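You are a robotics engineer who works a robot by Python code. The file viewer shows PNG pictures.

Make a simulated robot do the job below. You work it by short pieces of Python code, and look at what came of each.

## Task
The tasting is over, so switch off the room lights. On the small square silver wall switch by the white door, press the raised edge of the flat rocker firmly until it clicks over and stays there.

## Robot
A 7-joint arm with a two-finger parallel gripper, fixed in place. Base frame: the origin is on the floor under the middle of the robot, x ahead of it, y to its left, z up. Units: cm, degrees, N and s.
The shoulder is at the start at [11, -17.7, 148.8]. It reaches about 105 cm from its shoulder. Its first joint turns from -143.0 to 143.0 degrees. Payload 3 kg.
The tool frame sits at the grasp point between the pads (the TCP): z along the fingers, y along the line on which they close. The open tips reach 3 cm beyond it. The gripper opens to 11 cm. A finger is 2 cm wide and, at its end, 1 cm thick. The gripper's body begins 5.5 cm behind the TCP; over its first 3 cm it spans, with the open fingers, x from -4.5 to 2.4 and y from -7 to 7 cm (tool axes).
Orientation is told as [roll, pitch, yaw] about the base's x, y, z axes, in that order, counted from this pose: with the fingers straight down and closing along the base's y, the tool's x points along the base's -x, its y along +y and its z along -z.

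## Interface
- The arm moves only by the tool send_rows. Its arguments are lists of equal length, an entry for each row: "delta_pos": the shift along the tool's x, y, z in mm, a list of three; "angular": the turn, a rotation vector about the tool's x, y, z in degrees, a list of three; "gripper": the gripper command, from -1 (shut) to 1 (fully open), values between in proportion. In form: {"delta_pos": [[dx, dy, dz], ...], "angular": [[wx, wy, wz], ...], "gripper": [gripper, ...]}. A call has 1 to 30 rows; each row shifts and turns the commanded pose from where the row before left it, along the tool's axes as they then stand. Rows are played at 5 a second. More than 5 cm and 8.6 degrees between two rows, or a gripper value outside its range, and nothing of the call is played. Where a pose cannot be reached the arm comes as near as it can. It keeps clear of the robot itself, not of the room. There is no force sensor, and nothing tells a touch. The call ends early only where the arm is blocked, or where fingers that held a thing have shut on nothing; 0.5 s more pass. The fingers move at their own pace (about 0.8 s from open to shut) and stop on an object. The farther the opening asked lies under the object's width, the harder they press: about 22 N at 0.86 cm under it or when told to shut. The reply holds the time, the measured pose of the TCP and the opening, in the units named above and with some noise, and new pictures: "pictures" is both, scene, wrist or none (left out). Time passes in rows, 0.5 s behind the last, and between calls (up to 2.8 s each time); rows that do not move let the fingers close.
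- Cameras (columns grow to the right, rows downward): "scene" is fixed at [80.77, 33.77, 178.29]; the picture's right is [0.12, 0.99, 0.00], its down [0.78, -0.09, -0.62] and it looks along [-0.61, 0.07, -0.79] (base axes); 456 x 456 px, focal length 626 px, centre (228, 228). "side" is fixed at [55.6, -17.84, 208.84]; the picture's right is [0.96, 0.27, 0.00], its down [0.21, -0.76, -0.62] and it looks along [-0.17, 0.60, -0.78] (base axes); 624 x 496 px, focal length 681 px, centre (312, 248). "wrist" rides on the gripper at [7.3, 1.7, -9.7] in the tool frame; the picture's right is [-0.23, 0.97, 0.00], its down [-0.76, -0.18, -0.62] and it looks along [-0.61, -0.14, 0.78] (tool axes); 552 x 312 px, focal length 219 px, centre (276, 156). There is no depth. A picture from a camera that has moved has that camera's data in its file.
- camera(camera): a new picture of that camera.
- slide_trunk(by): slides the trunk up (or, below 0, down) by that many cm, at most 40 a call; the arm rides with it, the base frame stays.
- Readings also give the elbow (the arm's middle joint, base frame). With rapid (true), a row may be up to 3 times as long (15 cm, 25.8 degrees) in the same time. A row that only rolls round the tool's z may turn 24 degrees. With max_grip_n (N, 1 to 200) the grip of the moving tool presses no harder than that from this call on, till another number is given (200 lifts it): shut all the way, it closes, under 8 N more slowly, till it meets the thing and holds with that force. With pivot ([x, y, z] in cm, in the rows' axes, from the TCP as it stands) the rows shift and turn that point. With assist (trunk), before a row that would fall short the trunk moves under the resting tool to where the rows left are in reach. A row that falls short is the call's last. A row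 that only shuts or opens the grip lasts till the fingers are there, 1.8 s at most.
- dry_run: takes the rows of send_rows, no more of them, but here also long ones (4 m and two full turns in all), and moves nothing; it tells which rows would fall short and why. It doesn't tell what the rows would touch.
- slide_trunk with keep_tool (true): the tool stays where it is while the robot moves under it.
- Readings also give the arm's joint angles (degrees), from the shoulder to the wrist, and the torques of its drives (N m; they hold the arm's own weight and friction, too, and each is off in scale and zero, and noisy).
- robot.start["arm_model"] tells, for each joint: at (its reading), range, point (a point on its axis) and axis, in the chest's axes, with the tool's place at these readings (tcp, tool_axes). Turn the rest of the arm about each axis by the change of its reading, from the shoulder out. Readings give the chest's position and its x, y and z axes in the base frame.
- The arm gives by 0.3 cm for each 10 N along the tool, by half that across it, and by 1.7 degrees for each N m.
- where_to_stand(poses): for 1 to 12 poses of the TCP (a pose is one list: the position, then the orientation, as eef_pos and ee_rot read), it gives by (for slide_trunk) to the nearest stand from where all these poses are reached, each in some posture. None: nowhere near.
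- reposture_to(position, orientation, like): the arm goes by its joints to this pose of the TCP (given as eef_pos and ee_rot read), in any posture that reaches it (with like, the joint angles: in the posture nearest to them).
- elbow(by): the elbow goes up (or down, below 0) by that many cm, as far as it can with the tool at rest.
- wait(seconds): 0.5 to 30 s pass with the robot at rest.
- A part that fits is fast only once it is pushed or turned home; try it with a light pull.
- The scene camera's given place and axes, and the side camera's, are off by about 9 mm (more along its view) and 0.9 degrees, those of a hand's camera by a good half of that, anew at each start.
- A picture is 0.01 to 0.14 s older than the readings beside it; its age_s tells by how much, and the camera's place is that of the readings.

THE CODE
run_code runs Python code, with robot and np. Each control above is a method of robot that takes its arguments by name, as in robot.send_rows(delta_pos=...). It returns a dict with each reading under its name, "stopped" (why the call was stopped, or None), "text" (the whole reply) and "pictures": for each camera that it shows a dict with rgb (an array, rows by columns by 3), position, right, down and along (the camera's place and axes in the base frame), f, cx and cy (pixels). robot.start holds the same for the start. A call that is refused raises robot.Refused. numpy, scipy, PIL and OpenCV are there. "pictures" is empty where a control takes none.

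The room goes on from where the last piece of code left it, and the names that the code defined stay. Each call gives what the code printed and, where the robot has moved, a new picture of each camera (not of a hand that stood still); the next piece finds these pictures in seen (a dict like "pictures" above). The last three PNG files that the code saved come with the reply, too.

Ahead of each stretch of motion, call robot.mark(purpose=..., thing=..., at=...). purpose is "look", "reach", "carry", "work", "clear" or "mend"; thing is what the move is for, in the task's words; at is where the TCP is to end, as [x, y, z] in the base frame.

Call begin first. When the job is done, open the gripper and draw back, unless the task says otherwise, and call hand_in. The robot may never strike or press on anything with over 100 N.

Request:
begin()

```text
The code runs in /workdir/runs/start0.
time: 0.0
eef_pos: [30.13, 46.22, 127.61]
ee_rot: [0.0, 0.0, -0.1]
width: 11.01
joint angles: [-53.0, 37.4, -13.0, 1.6, 10.7, -38.7, 82.1]
joint torques: [0.18, 17.88, 2.52, 4.62, -0.03, -0.11, 0.2]
elbow: [26.85, 24.95, 148.25]
trunk travel left (down, up): [-79.5, 9.5]
chest position: [0.15, 0.14, 140.28]
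chest axes: [[1.0, -0.0004, -0.001], [0.0004, 1.0, -0.0008], [0.001, 0.0008, 1.0]]
at 0 s; pictures: scene, wrist, side
```

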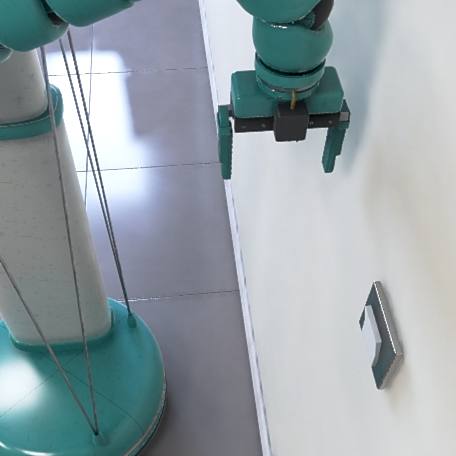

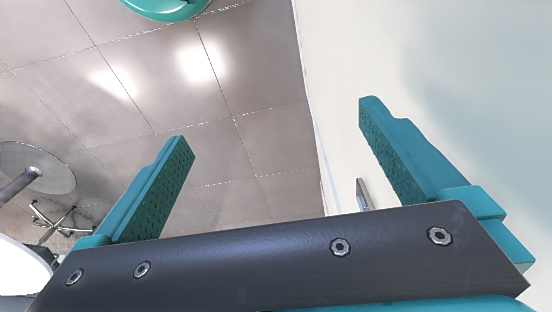

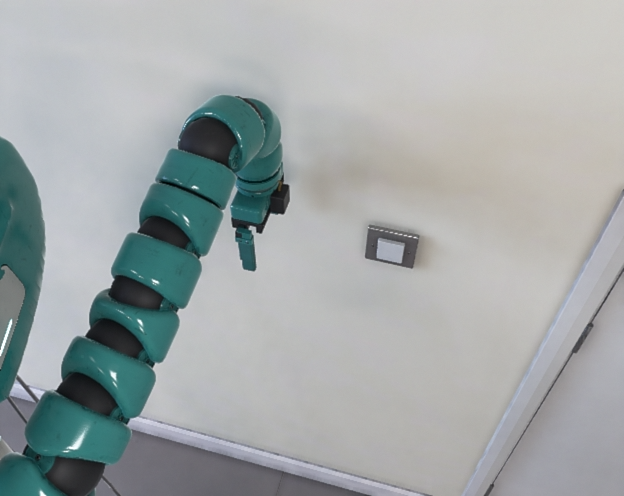

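```python
from PIL import Image
import cv2
S=robot.start
print(S.keys())
print(S['arm_model'])
for k,p in S['pictures'].items():
    print(k,{a:b for a,b in p.items() if a!='rgb'})
def crop(p,box,sc,name):
    im=Image.fromarray(np.asarray(p['rgb']).astype(np.uint8)).crop(box)
    im=im.resize((im.width*sc,im.height*sc),Image.BICUBIC); im.save(name)
crop(S['pictures']['scene'],(340,270,420,400),8,'a.png')
crop(S['pictures']['side'],(355,215,430,280),12,'b.png')
crop(S['pictures']['wrist'],(335,160,395,220),12,'c.png')
```

```text
dict_keys(['stopped', 'text', 'time', 'eef_pos', 'ee_rot', 'width', 'joint angles', 'joint torques', 'elbow', 'trunk travel left (down, up)', 'chest position', 'chest axes', 'pictures', 'arm_model'])
{'at': [-52.95, 37.43, -12.98, 1.59, 10.71, -38.72, 82.06], 'range': [[-141.0, 141.0], [-24.0, 37.0], [-36.0, 36.0], [-17.0, 37.0], [-164.0, 164.0], [-39.0, 39.0], [-172.0, 172.0]], 'point': [[10.86, -17.84, 8.51], [17.05, -9.65, -6.85], [23.04, 0.72, -1.96], [26.74, 24.53, 7.95], [27.55, 30.32, 10.83], [29.75, 45.91, 6.96], [29.75, 45.91, 0.96]], 'axis': [[0.001, 0.0008, -1.0], [2.3944, -1.8075, 0.0008], [0.4591, 0.6073, -1.8494], [3.8458, -0.8744, 0.6675], [0.1251, 0.888, 0.4425], [2.9706, -0.4188, 0.0006], [0.0004, 0.0015, -1.0]], 'slides': [False, False, False, False, False, False, False], 'tcp': [29.76, 45.94, -12.54], 'tool_axes': [[-1.0, 0.0015, -0.0004], [0.0015, 1.0, 0.0015], [0.0004, 0.0015, -1.0]]}
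scene {'position': array([ 80.77,  33.77, 178.29]), 'right': array([0.1168, 0.9932, 0.    ]), 'down': array([ 0.7813, -0.0919, -0.6173]), 'along': array([-0.6131,  0.0721, -0.7867]), 'f': 626.4, 'cx': 228.0, 'cy': 228.0, 'age_s': 0.02}
wrist {'position': array([ 22.66,  47.83, 137.29]), 'right': array([ 0.2295,  0.9733, -0.0012]), 'down': array([ 0.7623, -0.179 ,  0.622 ]), 'along': array([ 0.6052, -0.1437, -0.783 ]), 'f': 219.3, 'cx': 276.0, 'cy': 156.0, 'age_s': 0.019}
side {'position': array([ 55.6 , -17.84, 208.84]), 'right': array([0.9635, 0.2677, 0.    ]), 'down': array([ 0.2098, -0.755 , -0.6212]), 'along': array([-0.1663,  0.5986, -0.7836]), 'f': 681.4, 'cx': 312.0, 'cy': 248.0, 'age_s': 0.044}
at 0 s; pictures: a.png, b.png, c.png
```

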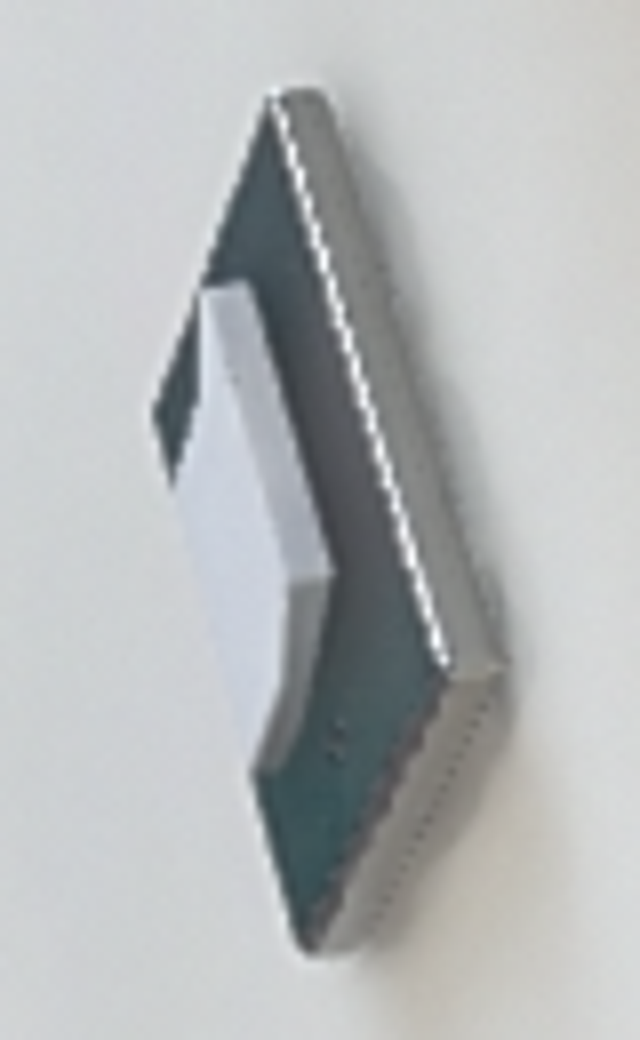

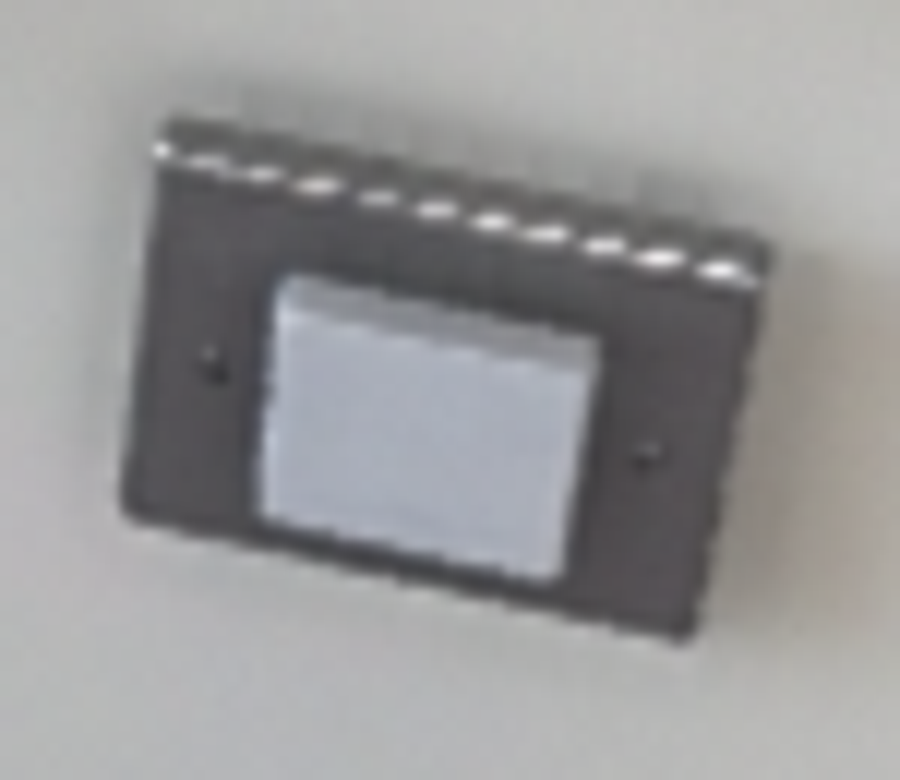

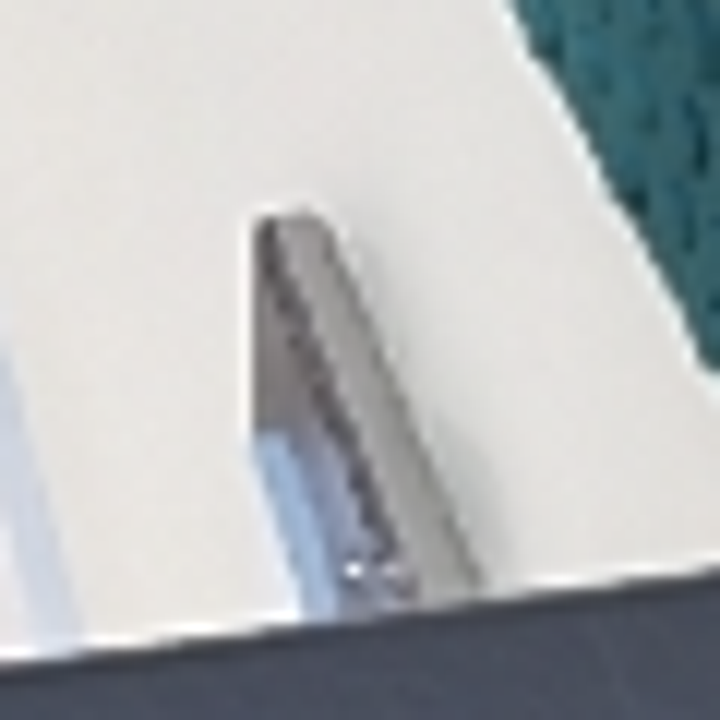

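```python
def ray(p,u,v):
    d=np.array(p['along'])+np.array(p['right'])*(u-p['cx'])/p['f']+np.array(p['down'])*(v-p['cy'])/p['f']
    return np.array(p['position'],float),d/np.linalg.norm(d)
def tri(rs):
    A=np.zeros((3,3));b=np.zeros(3)
    for o,d in rs:
        M=np.eye(3)-np.outer(d,d);A+=M;b+=M@o
    x=np.linalg.solve(A,b)
    return x,[np.linalg.norm(np.cross(x-o,d)) for o,d in rs]
def proj(p,x):
    d=np.array(x)-p['position'];z=d@p['along']
    return np.array([p['cx']+p['f']*(d@p['right'])/z,p['cy']+p['f']*(d@p['down'])/z])
P=S['pictures']
sc=lambda u,v:ray(P['scene'],340+u/8,270+v/8)
sd=lambda u,v:ray(P['side'],355+u/12,215+v/12)
wr=lambda u,v:ray(P['wrist'],335+u/12,160+v/12)
np.set_printoptions(precision=2,suppress=True)
pts={'pTL':((272,95),(158,150)),'pTR':((447,678),(760,280)),'pBR':((305,950),(693,643)),'pBL':((153,415),(122,515)),
'wTL':((322,88),(165,115)),'wTR':((503,668),(772,240)),
'rTL':((202,290),(277,308)),'rTR':((289,580),(595,372)),'rBR':((254,772),(560,582)),'rBL':((172,490),(258,518)),
'rbTL':((247,282),(283,275)),'rbTR':((334,572),(602,337))}
X={}
for k,(a,b) in pts.items():
    X[k],e=tri([sc(*a),sd(*b)]);print(k,X[k],np.array(e))
print(tri([sc(272,95),sd(158,150),wr(265,218)]))
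print(proj(P['wrist'],X['pTL']),335+265/12,160+218/12)
ims={c:[] for c in('scene','side')}
for i in range(6):
    for c in ims:
        r=robot.camera(camera=c); ims[c].append(r['pictures'][c]['rgb'].astype(float))
for c in ims: ims[c]=np.mean(ims[c],0)
crop({'rgb':ims['scene']},(350,295,395,375),14,'a.png')
crop({'rgb':ims['scene']},(200,50,370,200),6,'b.png')
crop({'rgb':ims['side']},(210,170,310,290),8,'c.png')
```

```text
pTL [ 45.56  54.04 122.43] [0.76 0.76]
pTR [ 54.03  54.02 122.34] [0.83 0.83]
pBR [ 54.13  53.67 114.6 ] [0.84 0.84]
pBL [ 45.73  53.75 114.46] [0.89 0.89]
wTL [ 45.5   54.75 122.36] [0.75 0.75]
wTR [ 54.05  54.7  122.43] [0.81 0.81]
rTL [ 47.64  52.77 121.15] [0.79 0.79]
rTR [ 52.08  52.7  121.37] [0.76 0.76]
rBR [ 52.11  53.26 115.89] [0.81 0.81]
rBL [ 47.72  53.27 115.79] [0.82 0.82]
rbTL [ 47.59  53.4  121.12] [0.78 0.78]
rbTR [ 52.06  53.29 121.41] [0.77 0.77]
(array([ 44.12,  54.76, 119.14]), [np.float64(0.16706212821472205), np.float64(2.300350363532489), np.float64(2.1777439333320636)])
[376.84 219.33] 357.0833333333333 178.16666666666666
at 0 s; pictures: a.png, b.png, c.png
```

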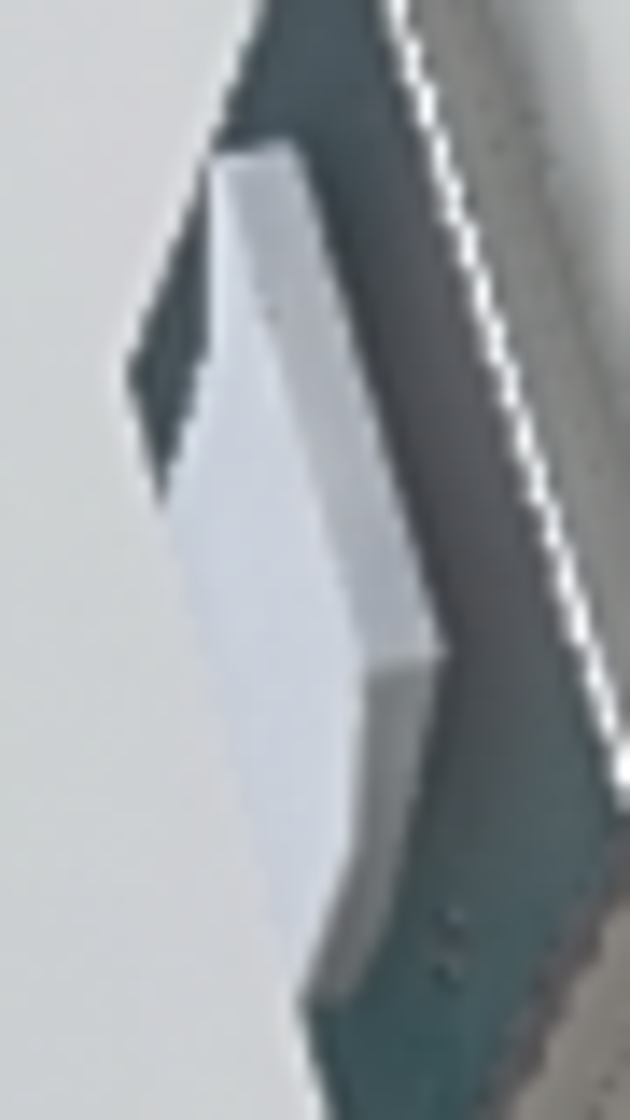

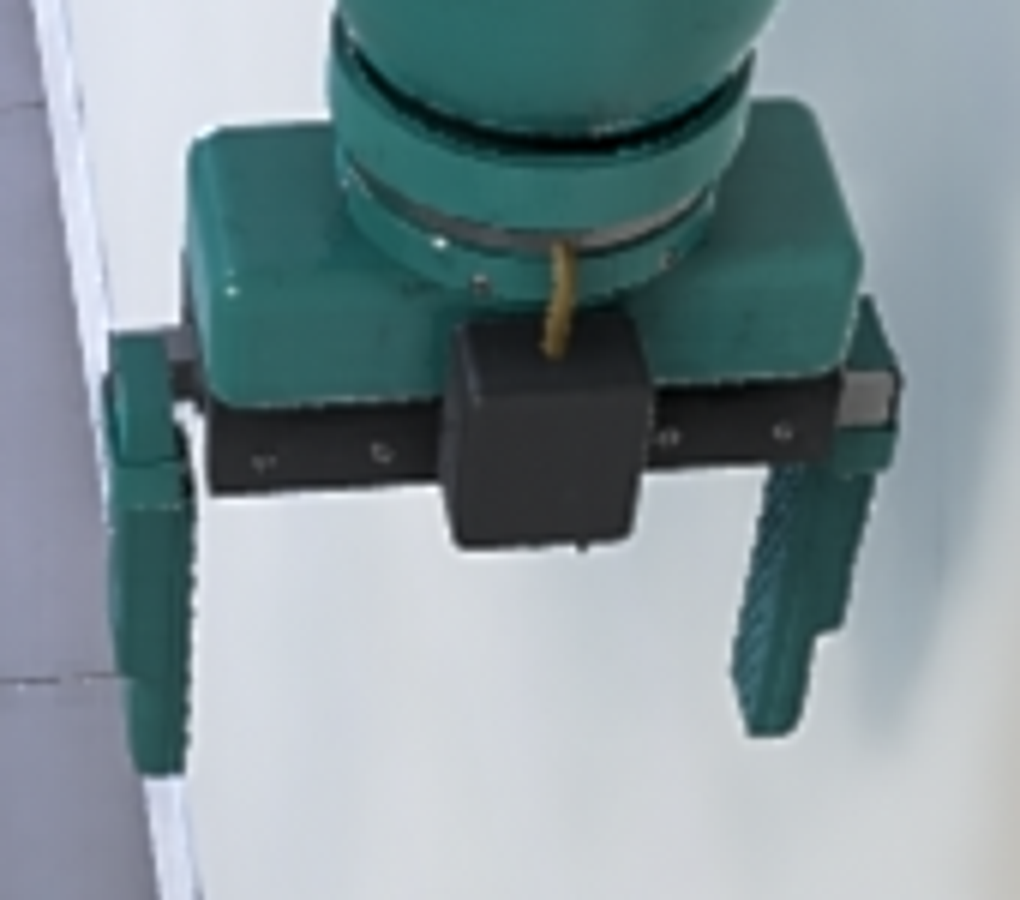

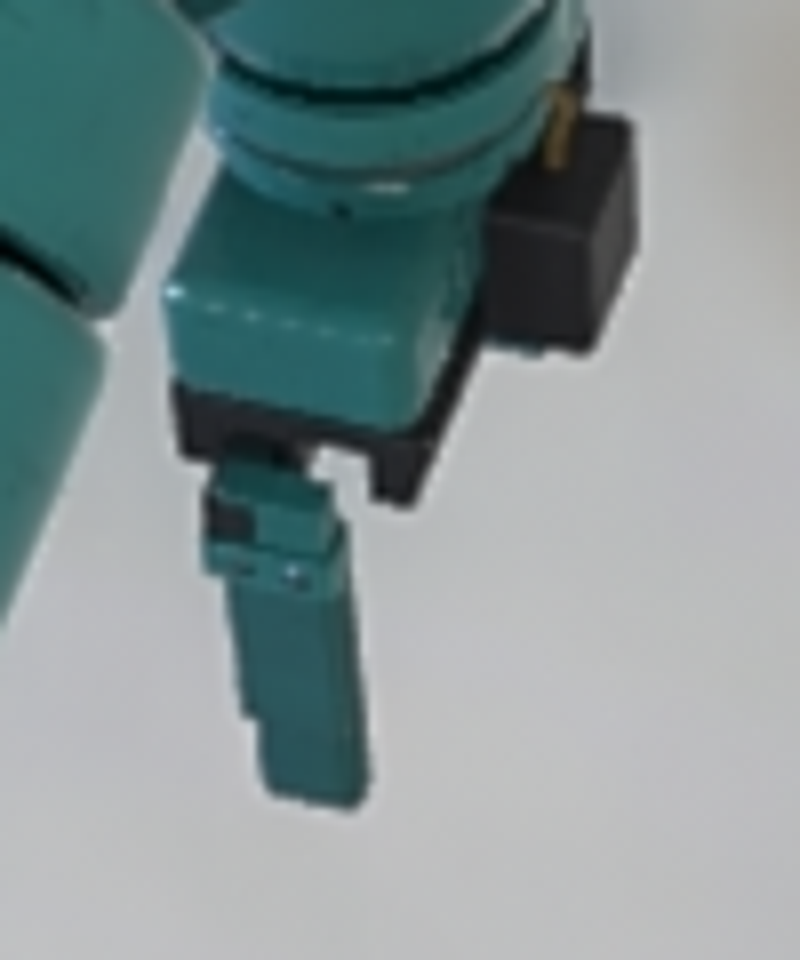

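```python
print(proj(P['wrist'],X['pBL']),335+258/12,160+218/12)
print(tri([sc(153,415),sd(122,515),wr(258,218)]))
print(tri([sc(153,415),wr(258,218)]),tri([sd(122,515),wr(258,218)]))
tcp=np.array(S['eef_pos'])
def overlay(p,rgb,box,s,pts3,name):
    im=Image.fromarray(np.asarray(rgb).astype(np.uint8)).crop(box); im=np.array(im.resize((im.width*s,im.height*s),Image.BICUBIC))
    for x in pts3:
        u=(proj(p,x)-box[:2])*s
        cv2.circle(im,(int(u[0]),int(u[1])),4,(255,0,0),-1)
    Image.fromarray(im).save(name)
tips=[tcp+np.array([a,b,-3]) for a in(-1,1) for b in(-6.5,-5.5,5.5,6.5)]
overlay(P['scene'],ims['scene'],(200,50,370,200),6,tips,'a.png')
overlay(P['side'],ims['side'],(210,170,310,290),8,tips,'b.png')
overlay(P['wrist'],P['wrist']['rgb'],(0,0,552,312),3,tips,'c.png')
```

```text
[354.45 172.42] 356.5 178.16666666666666
(array([ 45.97,  53.58, 115.09]), [np.float64(0.9632141150305549), np.float64(0.8696750616281609), np.float64(0.30774169498103016)])
(array([ 46.59,  53.5 , 114.66]), [np.float64(0.44777335823679915), np.float64(0.4477733582367815)]) (array([ 45.3 ,  53.56, 115.95]), [np.float64(0.0702688632710872), np.float64(0.07026886327108368)])
at 0 s; pictures: a.png, b.png, c.png
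```

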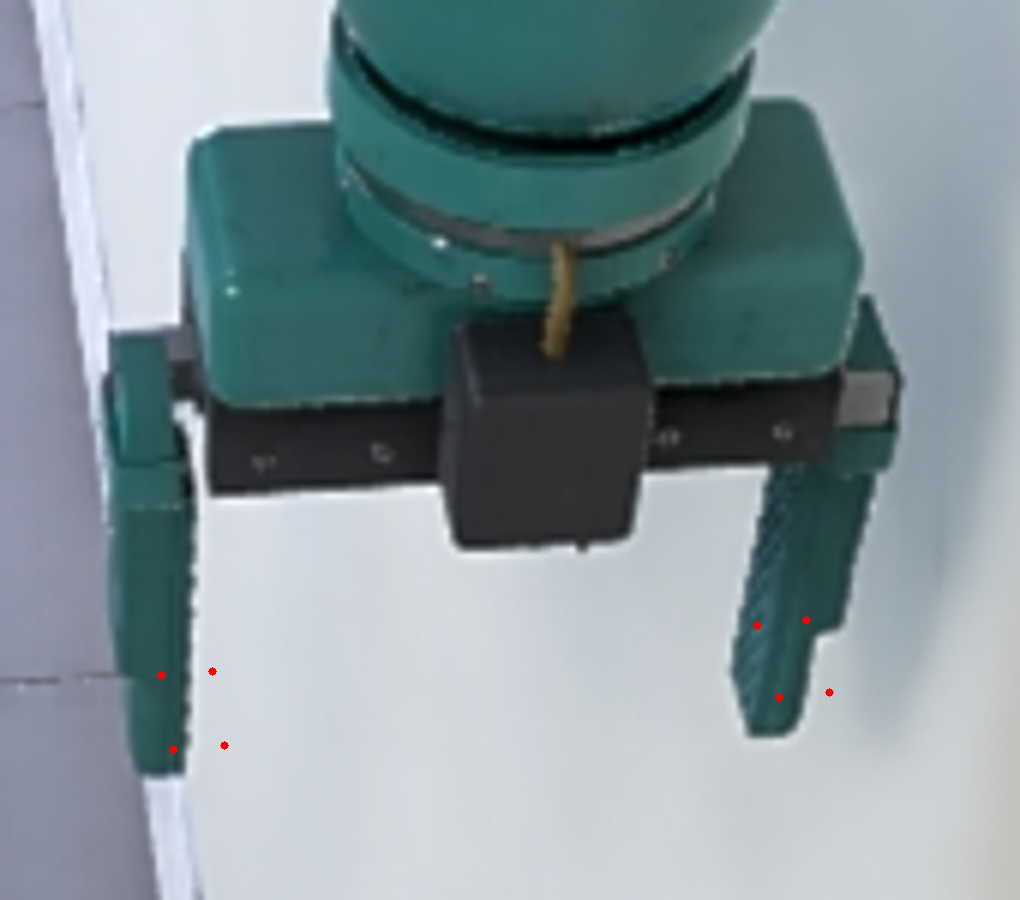

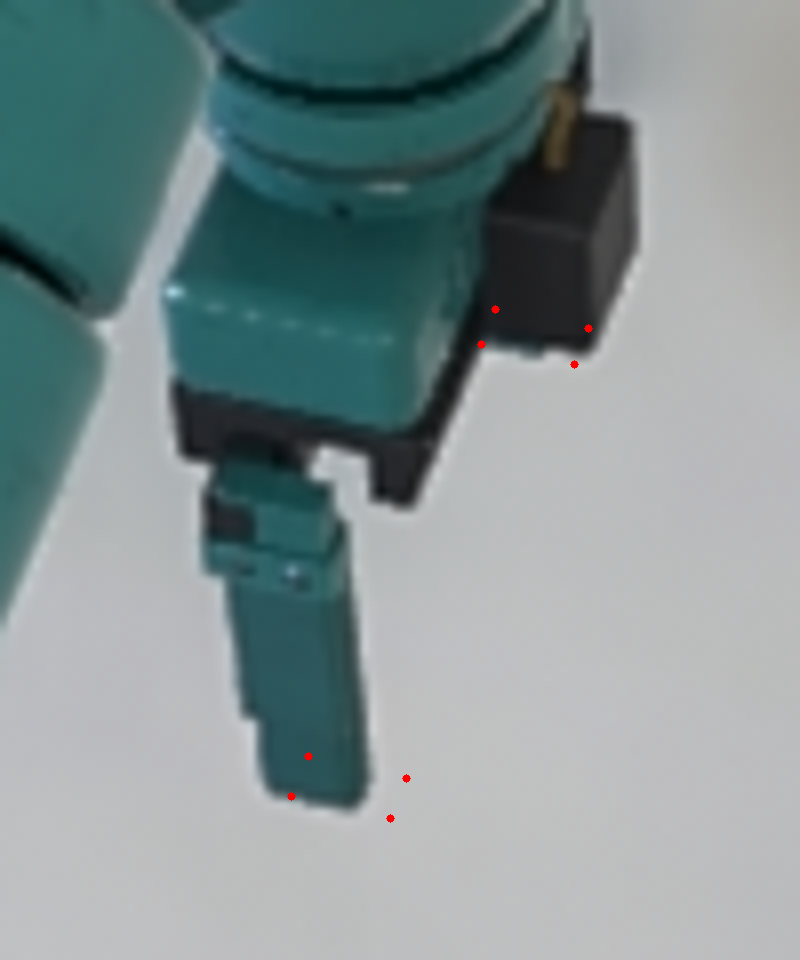

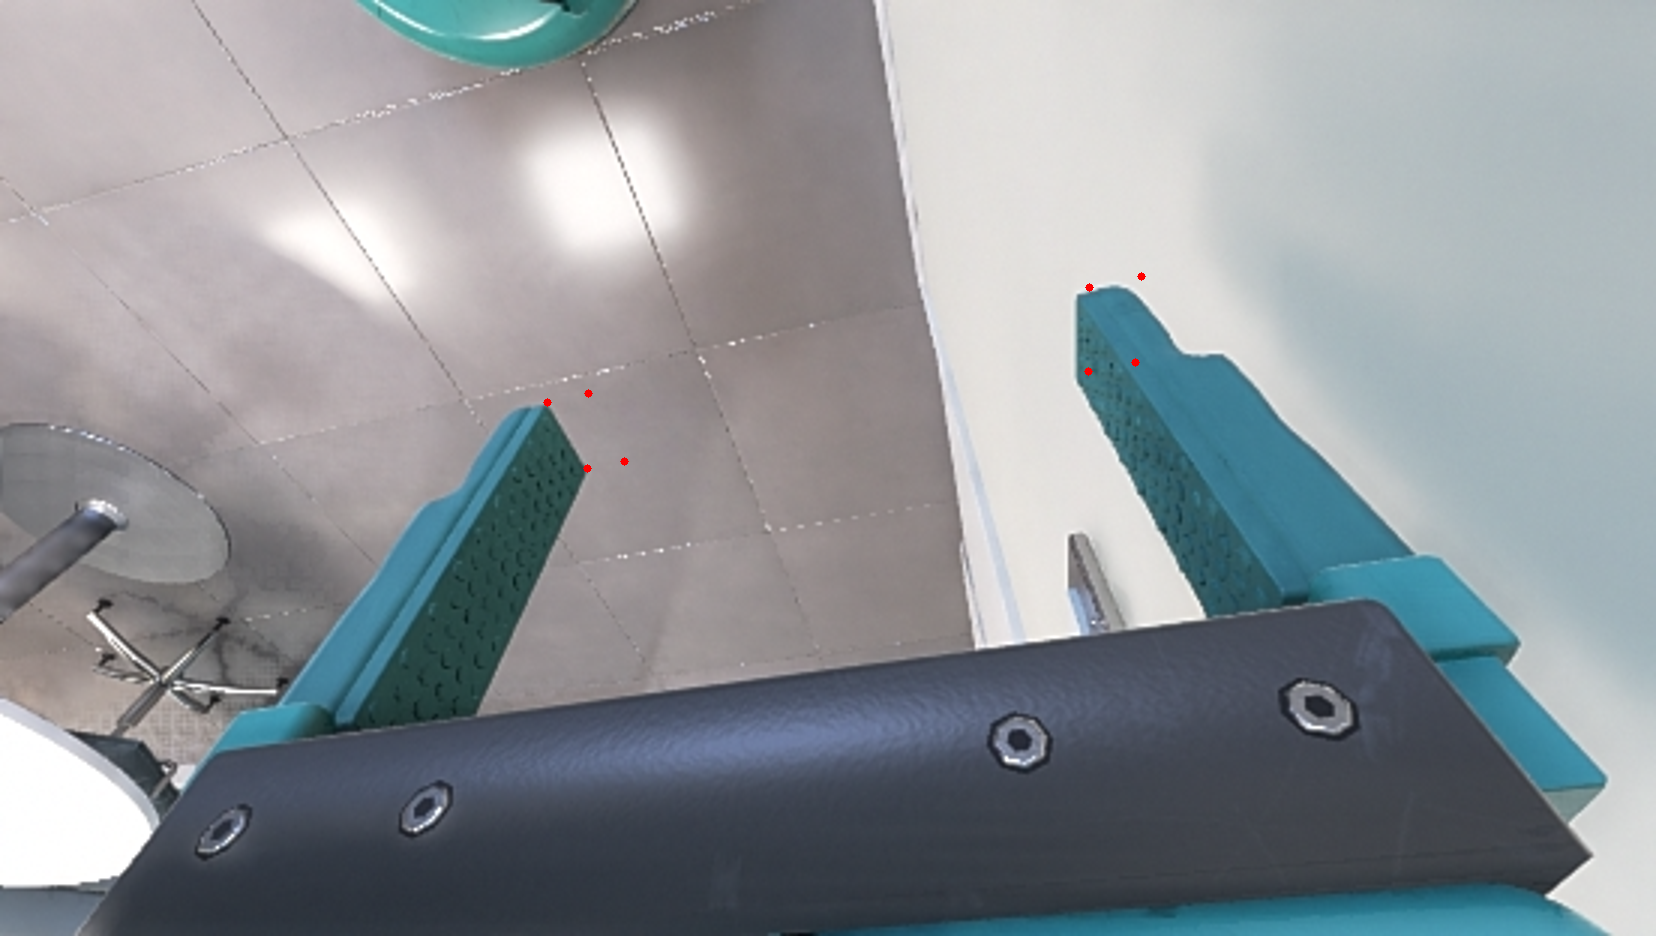

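```python
from scipy.spatial.transform import Rotation as Rot
from scipy.optimize import least_squares
R0=np.diag([-1.,1,-1])
def Rof(rpy): return Rot.from_euler('xyz',rpy,degrees=True).as_matrix()@R0
def adj(p,d):
    # d: 3 shift (cam axes, cm), 3 rot (cam axes, deg)
    C=np.array([p['right'],p['down'],p['along']]).T
    C2=C@Rot.from_rotvec(np.radians(d[3:])).as_matrix()
    q=dict(p);q['position']=p['position']+C@d[:3];q['right'],q['down'],q['along']=C2.T
    return q
Rs=Rof(S['ee_rot'])
T=lambda v:tcp+Rs@np.array(v)
known=[('scene',T([-1,-5.5,3]),(200+186/6,50+774/6)),('scene',T([-1,5.5,3]),(200+747/6,50+737/6)),('scene',T([1,5.5,3]),(200+730/6,50+668/6)),
('side',T([0,-6.4,3]),(210+314/8,170+802/8)),
('wrist',T([1,-5.5,3]),(548/3,404/3)),('wrist',T([-1,-5.5,3]),(587/3,470/3)),('wrist',T([1,5.5,3]),(1078/3,295/3)),('wrist',T([-1,5.5,3]),(1078/3,382/3))]
obs=[]
for k in('pTL','pTR','pBR','pBL'):
    a,b=pts[k];obs+= [('scene',k,(340+a[0]/8,270+a[1]/8)),('side',k,(355+b[0]/12,215+b[1]/12))]
obs.append(('wrist','pBL',(335+258/12,160+218/12)))
sg={'pTL':(-1,1),'pTR':(1,1),'pBR':(1,-1),'pBL':(-1,-1)}
def unpack(v):
    return {c:adj(P[c],v[6*i:6*i+6]) for i,c in enumerate(('scene','side','wrist'))}
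def res(v):
    C=unpack(v);c=v[18:21];yaw=np.radians(v[21]);w,h=v[22:24]
    r=[]
    for cam,x,u in known: r+=list((proj(C[cam],x)-u)/1.0)
    for cam,k,u in obs:
        x=c+sg[k][0]*w/2*np.array([np.cos(yaw),np.sin(yaw),0])+[0,0,sg[k][1]*h/2]
        r+=list((proj(C[cam],x)-u)/0.7)
    s=np.array([.5,.5,.8,.55,.55,.55]);r+=list(v[:18]/np.r_[s,s,s*.6]);r.append((w-h)/0.15)
    return np.array(r)
o=least_squares(res,np.r_[np.zeros(18),50,54,118.5,0,8.5,8.5]);print(o.x,o.cost)
print('sd',np.sqrt(np.diag(np.linalg.inv(o.jac.T@o.jac)))[18:])
C=unpack(o.x)
for k,(a,b) in pts.items():
    X[k],e=tri([ray(C['scene'],340+a[0]/8,270+a[1]/8),ray(C['side'],355+b[0]/12,215+b[1]/12)]);print(k,X[k],np.array(e))
def rows_for(p0,Ra,poses):
    dp=[];an=[]
    for p,Rb in poses:
        dp.append((Ra.T@(p-p0)*10).tolist());an.append(np.degrees(Rot.from_matrix(Ra.T@Rb).as_rotvec()).tolist());p0,Ra=p,Rb
    return dp,an
def line(p0,Ra,p1,Rb,n,ease=True):
    rv=Rot.from_matrix(Ra.T@Rb).as_rotvec();out=[]
    for i in range(1,n+1):
        t=i/n
        if ease: t=0.5*t+0.5*(3*t*t-2*t**3)
        out.append((p0+(np.array(p1)-p0)*t,Ra@Rot.from_rotvec(rv*t).as_matrix()))
    return out
for roll in(60,70,80,90):
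    dp,an=rows_for(tcp,Rs,line(tcp,Rs,[50,46,122.5],Rof([roll,0,0]),14))
    print(roll,robot.dry_run(delta_pos=dp,angular=an,gripper=[-1]*14)['text'])
```

```text
[  0.17  -0.47   0.42   0.14   0.49  -0.9    0.12  -0.04  -0.17  -0.07
   0.25   0.13   0.53  -0.3    0.81   0.05   0.11  -0.19  50.02  54.16
 119.09  -0.02   8.35   8.26] 10.539228922309508
sd [0.14 0.12 0.15 0.57 0.08 0.11]
pTL [ 45.82  54.18 123.25] [0. 0.]
pTR [ 54.17  54.24 123.04] [0.02 0.02]
pBR [ 54.2   54.1  115.08] [0.04 0.04]
pBL [ 45.88  54.1  115.07] [0.06 0.06]
wTL [ 45.76  54.87 123.2 ] [0.01 0.01]
wTR [ 54.2   54.89 123.18] [0.01 0.01]
rTL [ 47.84  53.   121.86] [0.01 0.01]
rTR [ 52.22  52.96 122.03] [0.04 0.04]
rBR [ 52.21  53.64 116.43] [0.05 0.05]
rBL [ 47.86  53.61 116.41] [0.01 0.01]
rbTL [ 47.79  53.61 121.86] [0. 0.]
rbTR [ 52.21  53.53 122.11] [0.04 0.04]
60 every row is in reach
70 every row is in reach
80 every row is in reach
90 every row is in reach
at 0 s; pictures: scene, wrist, side
```

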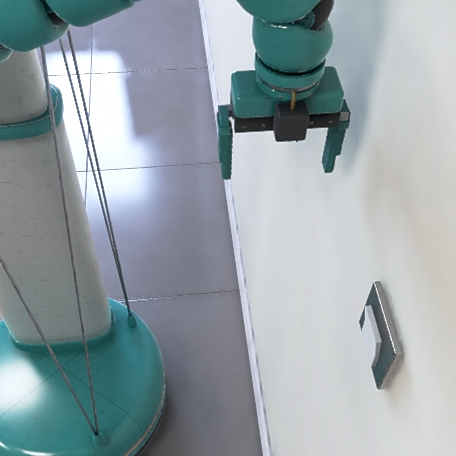

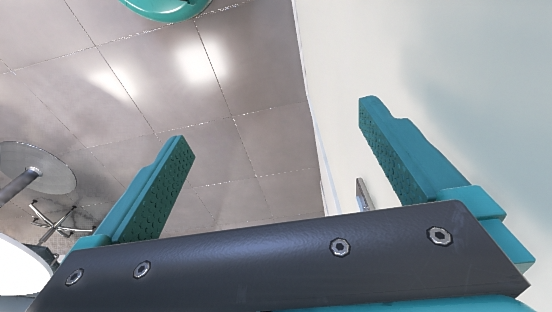

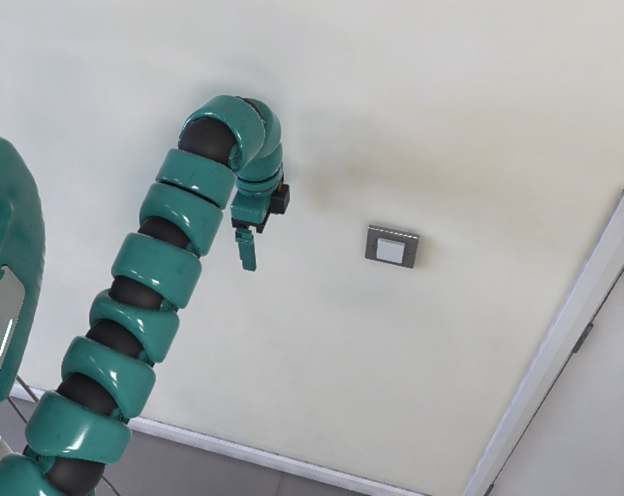

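```python
Rp=Rof([75,0,0])
pre=np.array([50.0,46.5,121.2])
path=line(tcp,Rs,pre,Rp,13)
path=[(p+np.array([0,-1.2*np.sin(np.pi*(i+1)/13),0]),R) for i,(p,R) in enumerate(path)]
dp,an=rows_for(tcp,Rs,path)
d=robot.dry_run(delta_pos=dp,angular=an,gripper=[-1]*13)['text'];print(d)
if 'every row' in d:
    robot.mark(purpose='reach',thing='raised edge of the rocker of the wall switch',at=pre.tolist())
    r=robot.send_rows(delta_pos=dp,angular=an,gripper=[-1]*13)
    print(r['text'])
```

```text
every row is in reach
time: 4.0
eef_pos: [49.73, 46.34, 121.33]
ee_rot: [74.9, 0.0, 0.0]
width: 0.02
joint angles: [-11.6, 14.9, -29.2, 16.5, 13.7, -23.1, 40.4]
joint torques: [-0.59, 14.26, -7.67, 3.38, 1.38, 0.73, 0.24]
elbow: [35.0, 9.91, 118.83]
joints allow a turn about the tool's z of: [130.0, -220.0]
trunk travel left (down, up): [-79.5, 9.5]
chest position: [0.27, -0.03, 140.17]
chest axes: [[1.0, 0.0, -0.0014], [0.0, 1.0, -0.0001], [0.0014, 0.0001, 1.0]]
at 4 s; pictures: scene, wrist, side
```

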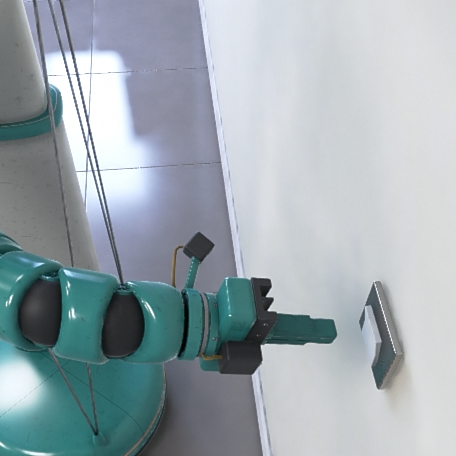

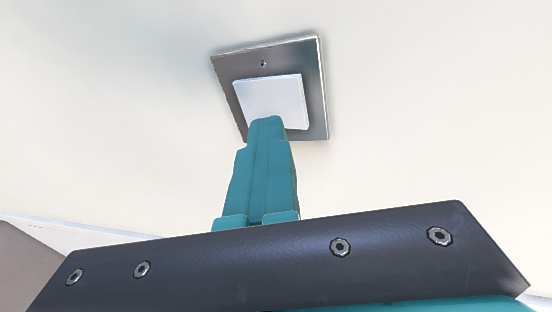

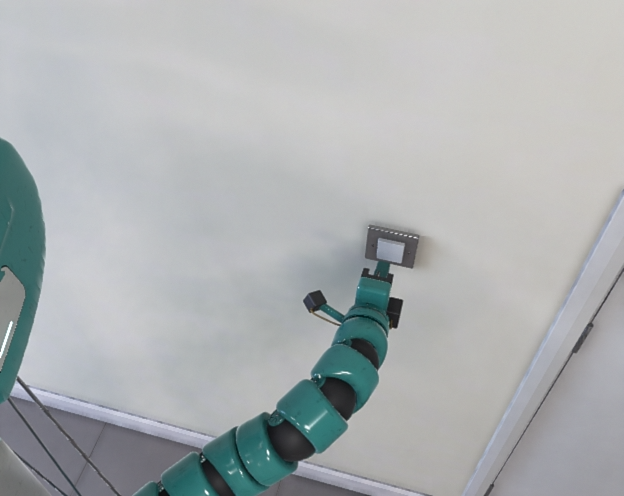

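```python
P1=dict(seen);r1=r
t1=np.array(r['eef_pos']);R1=Rof(r['ee_rot'])
W1=adj(P1['wrist'],o.x[12:18])
tips=[t1+R1@np.array([a,b,3]) for a in(-1,1) for b in(-1,0,1)]
allp=tips+[X[k] for k in('pTL','pTR','pBL','pBR','rTL','rTR','rBL','rBR')]
overlay(W1,P1['wrist']['rgb'],(195,20,345,170),7,allp,'a.png')
overlay(C['scene'],P1['scene']['rgb'],(290,270,420,400),8,allp,'b.png')
overlay(C['side'],P1['side']['rgb'],(350,215,430,295),12,allp,'c.png')
print({a:b for a,b in P1['wrist'].items() if a!='rgb'})
```

```text
{'position': array([ 42.32,  37.47, 125.34]), 'right': array([0.23, 0.26, 0.94]), 'down': array([ 0.76, -0.65, -0.01]), 'along': array([ 0.61,  0.72, -0.34]), 'f': 219.3, 'cx': 276.0, 'cy': 156.0, 'age_s': 0.041}
at 4 s; pictures: a.png, b.png, c.png
```

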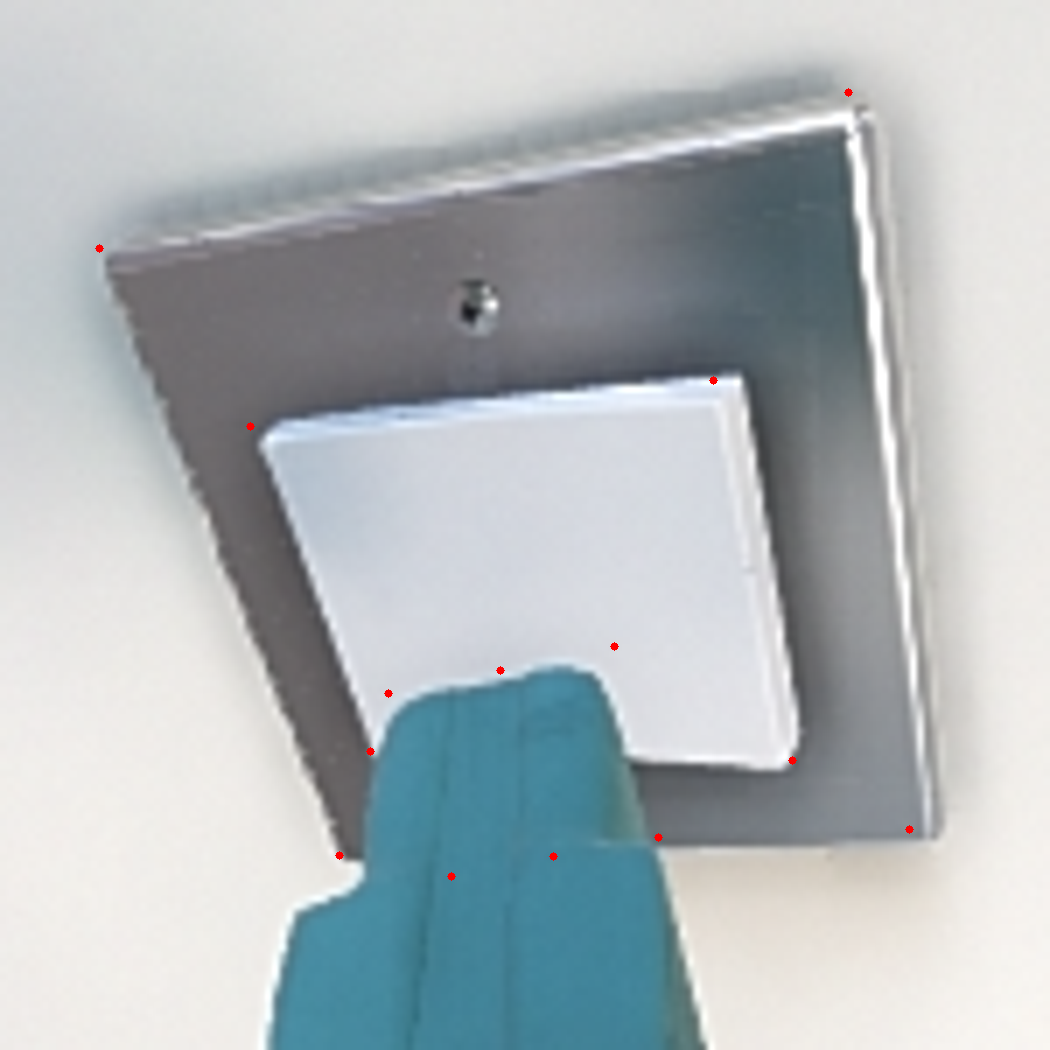

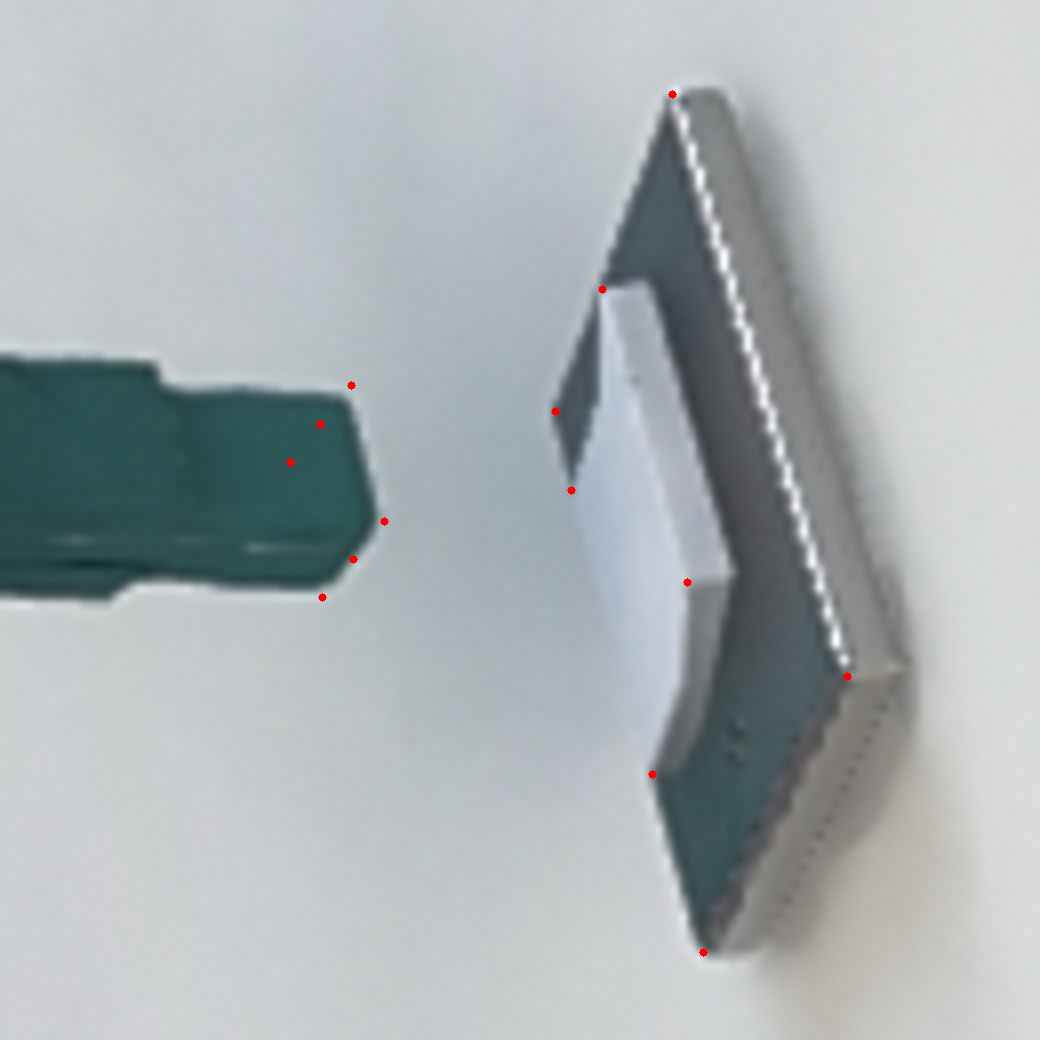

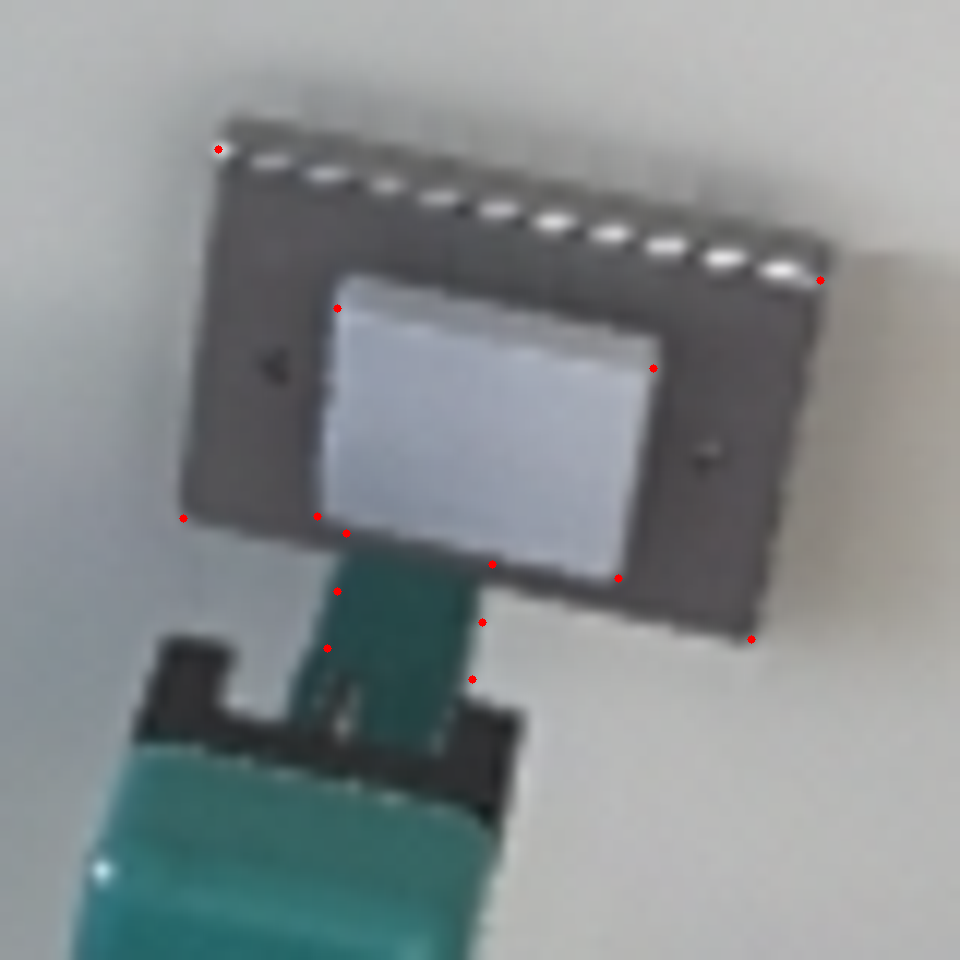

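```python
ys=[47.3,48.5,49.4,49.9,50.25,50.55,50.8,50.95]
path=[(np.array([t1[0]+(50-t1[0])*min(1,(i+1)/3),y,121.3]),Rp) for i,y in enumerate(ys)]
dp,an=rows_for(t1,Rp,path)
d=robot.dry_run(delta_pos=dp,angular=an,gripper=[-1]*len(dp))['text'];print(d)
if 'every row' in d:
    robot.mark(purpose='work',thing='raised edge of the rocker of the wall switch',at=path[-1][0].tolist())
    r=robot.send_rows(delta_pos=dp,angular=an,gripper=[-1]*len(dp),pictures='both')
    print(r['text'])
    crop(r['pictures']['scene'],(340,270,420,400),8,'a.png')
    crop(r['pictures']['wrist'],(175,10,375,210),5,'b.png')
```

```text
every row is in reach
time: 5.7
eef_pos: [49.98, 50.34, 121.16]
ee_rot: [74.7, 0.2, 0.1]
width: 0.02
joint angles: [-10.3, 19.0, -28.0, 11.1, 21.1, -18.1, 42.4]
joint torques: [-2.79, 16.94, -9.46, 11.28, 1.49, 4.24, 0.25]
elbow: [38.04, 10.82, 120.8]
joints allow a turn about the tool's z of: [190.0, -220.0]
trunk travel left (down, up): [-79.5, 9.5]
chest position: [0.16, -0.2, 140.29]
chest axes: [[1.0, -0.0004, -0.0011], [0.0004, 1.0, 0.0015], [0.0011, -0.0015, 1.0]]
at 6 s; pictures: scene, wrist, side, a.png, b.png
```

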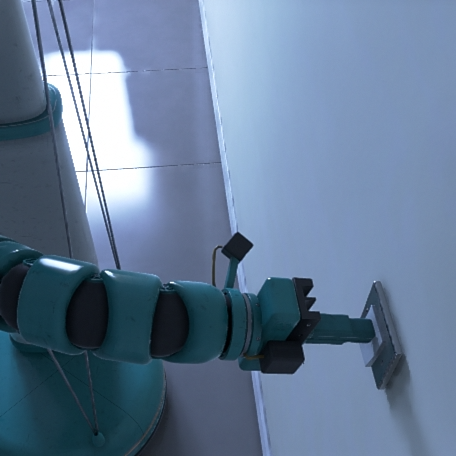

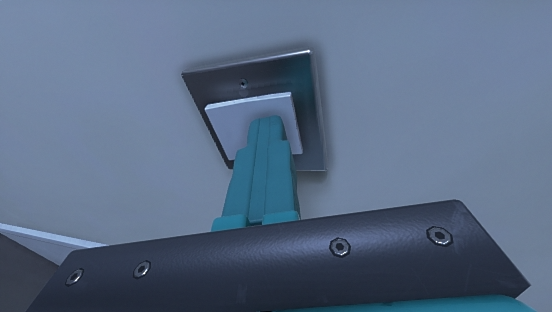

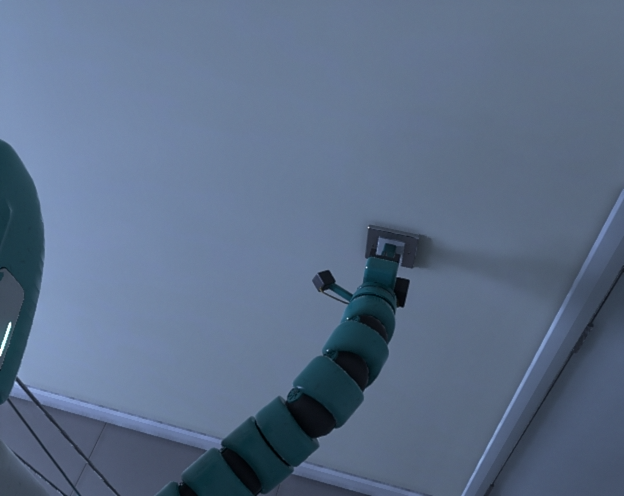

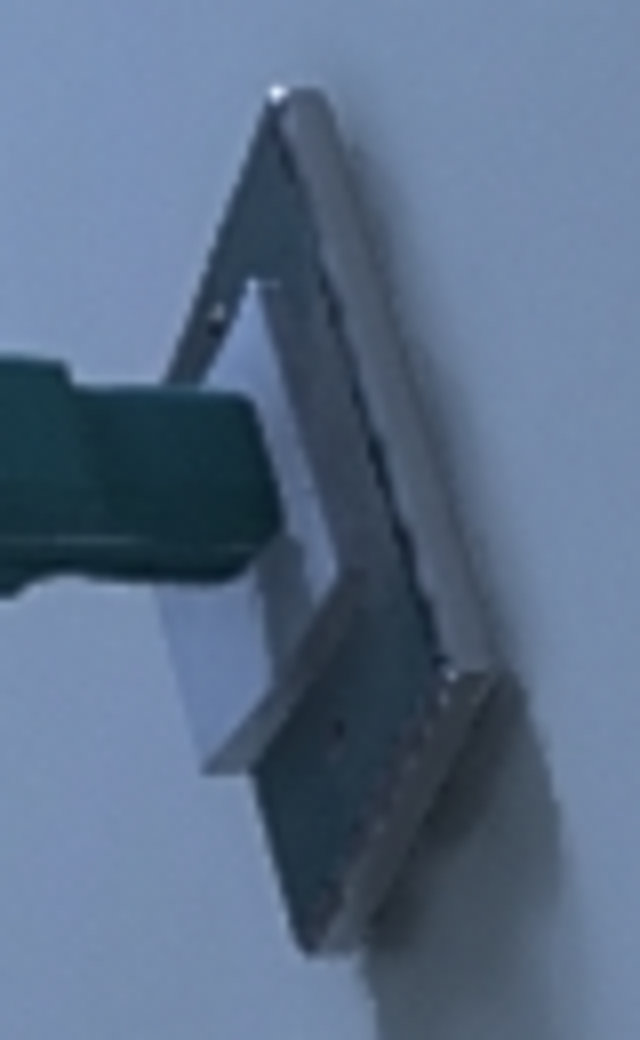

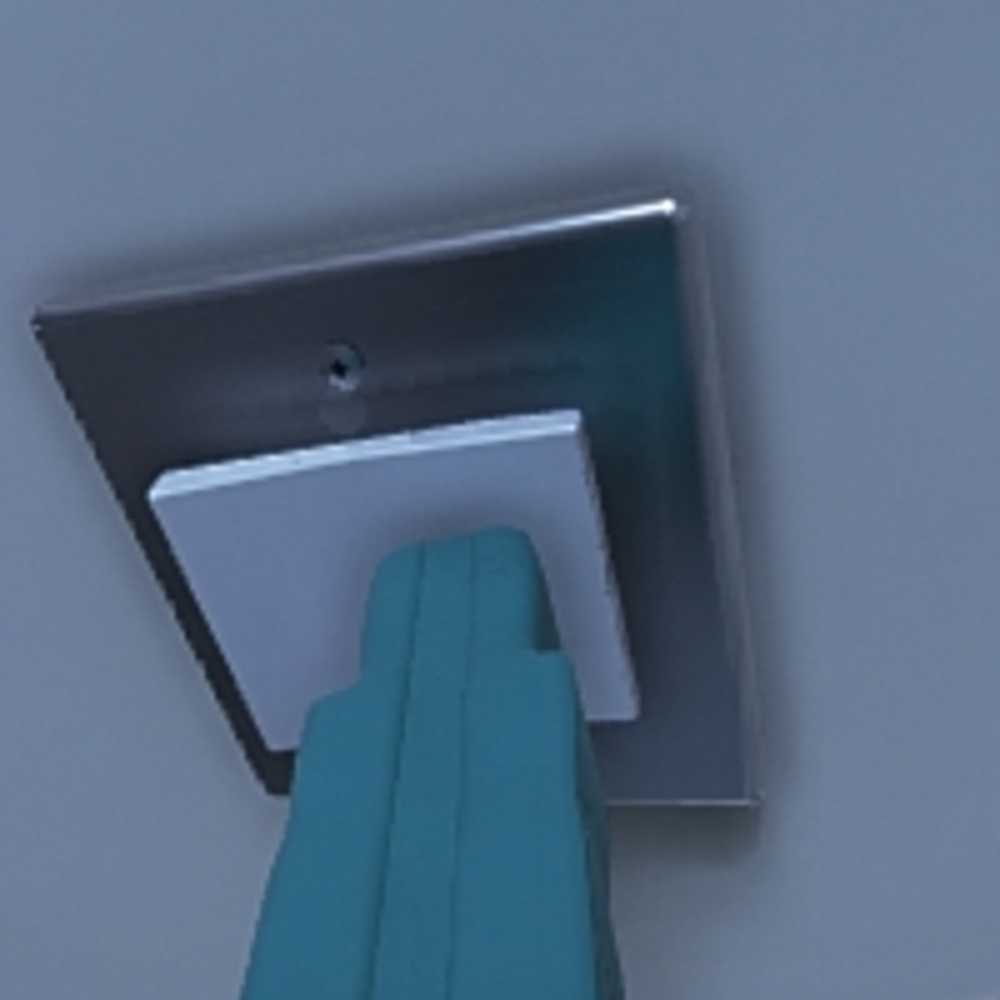

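```python
p0=path[-1][0]
back=[1.2,3.2,5.7,8.2,10.2,11.5,12.0]
path2=[(p0+np.array([0,-b,0.12*b]),Rp) for b in back]
dp,an=rows_for(p0,Rp,path2)
g=[-1,-1,1,1,1,1,1]
d=robot.dry_run(delta_pos=dp,angular=an,gripper=g)['text'];print(d)
if 'every row' in d:
    robot.mark(purpose='clear',thing='wall switch',at=path2[-1][0].tolist())
    r=robot.send_rows(delta_pos=dp,angular=an,gripper=g,pictures='both')
    print(r['text'])
    crop(r['pictures']['scene'],(340,270,420,400),8,'a.png')
```

```text
every row is in reach
time: 7.5
eef_pos: [50.04, 38.78, 122.77]
ee_rot: [75.2, 0.0, 0.1]
width: 11.0
joint angles: [-12.8, 11.6, -30.3, 22.8, 10.1, -29.9, 37.1]
joint torques: [0.38, 13.49, -7.08, 3.29, 1.85, 0.54, 0.19]
elbow: [32.88, 8.28, 117.66]
joints allow a turn about the tool's z of: [140.0, -230.0]
trunk travel left (down, up): [-79.5, 9.5]
chest position: [0.12, -0.06, 140.14]
chest axes: [[1.0, 0.0, -0.0013], [0.0, 1.0, 0.0001], [0.0013, -0.0001, 1.0]]
at 8 s; pictures: scene, wrist, side, a.png
```

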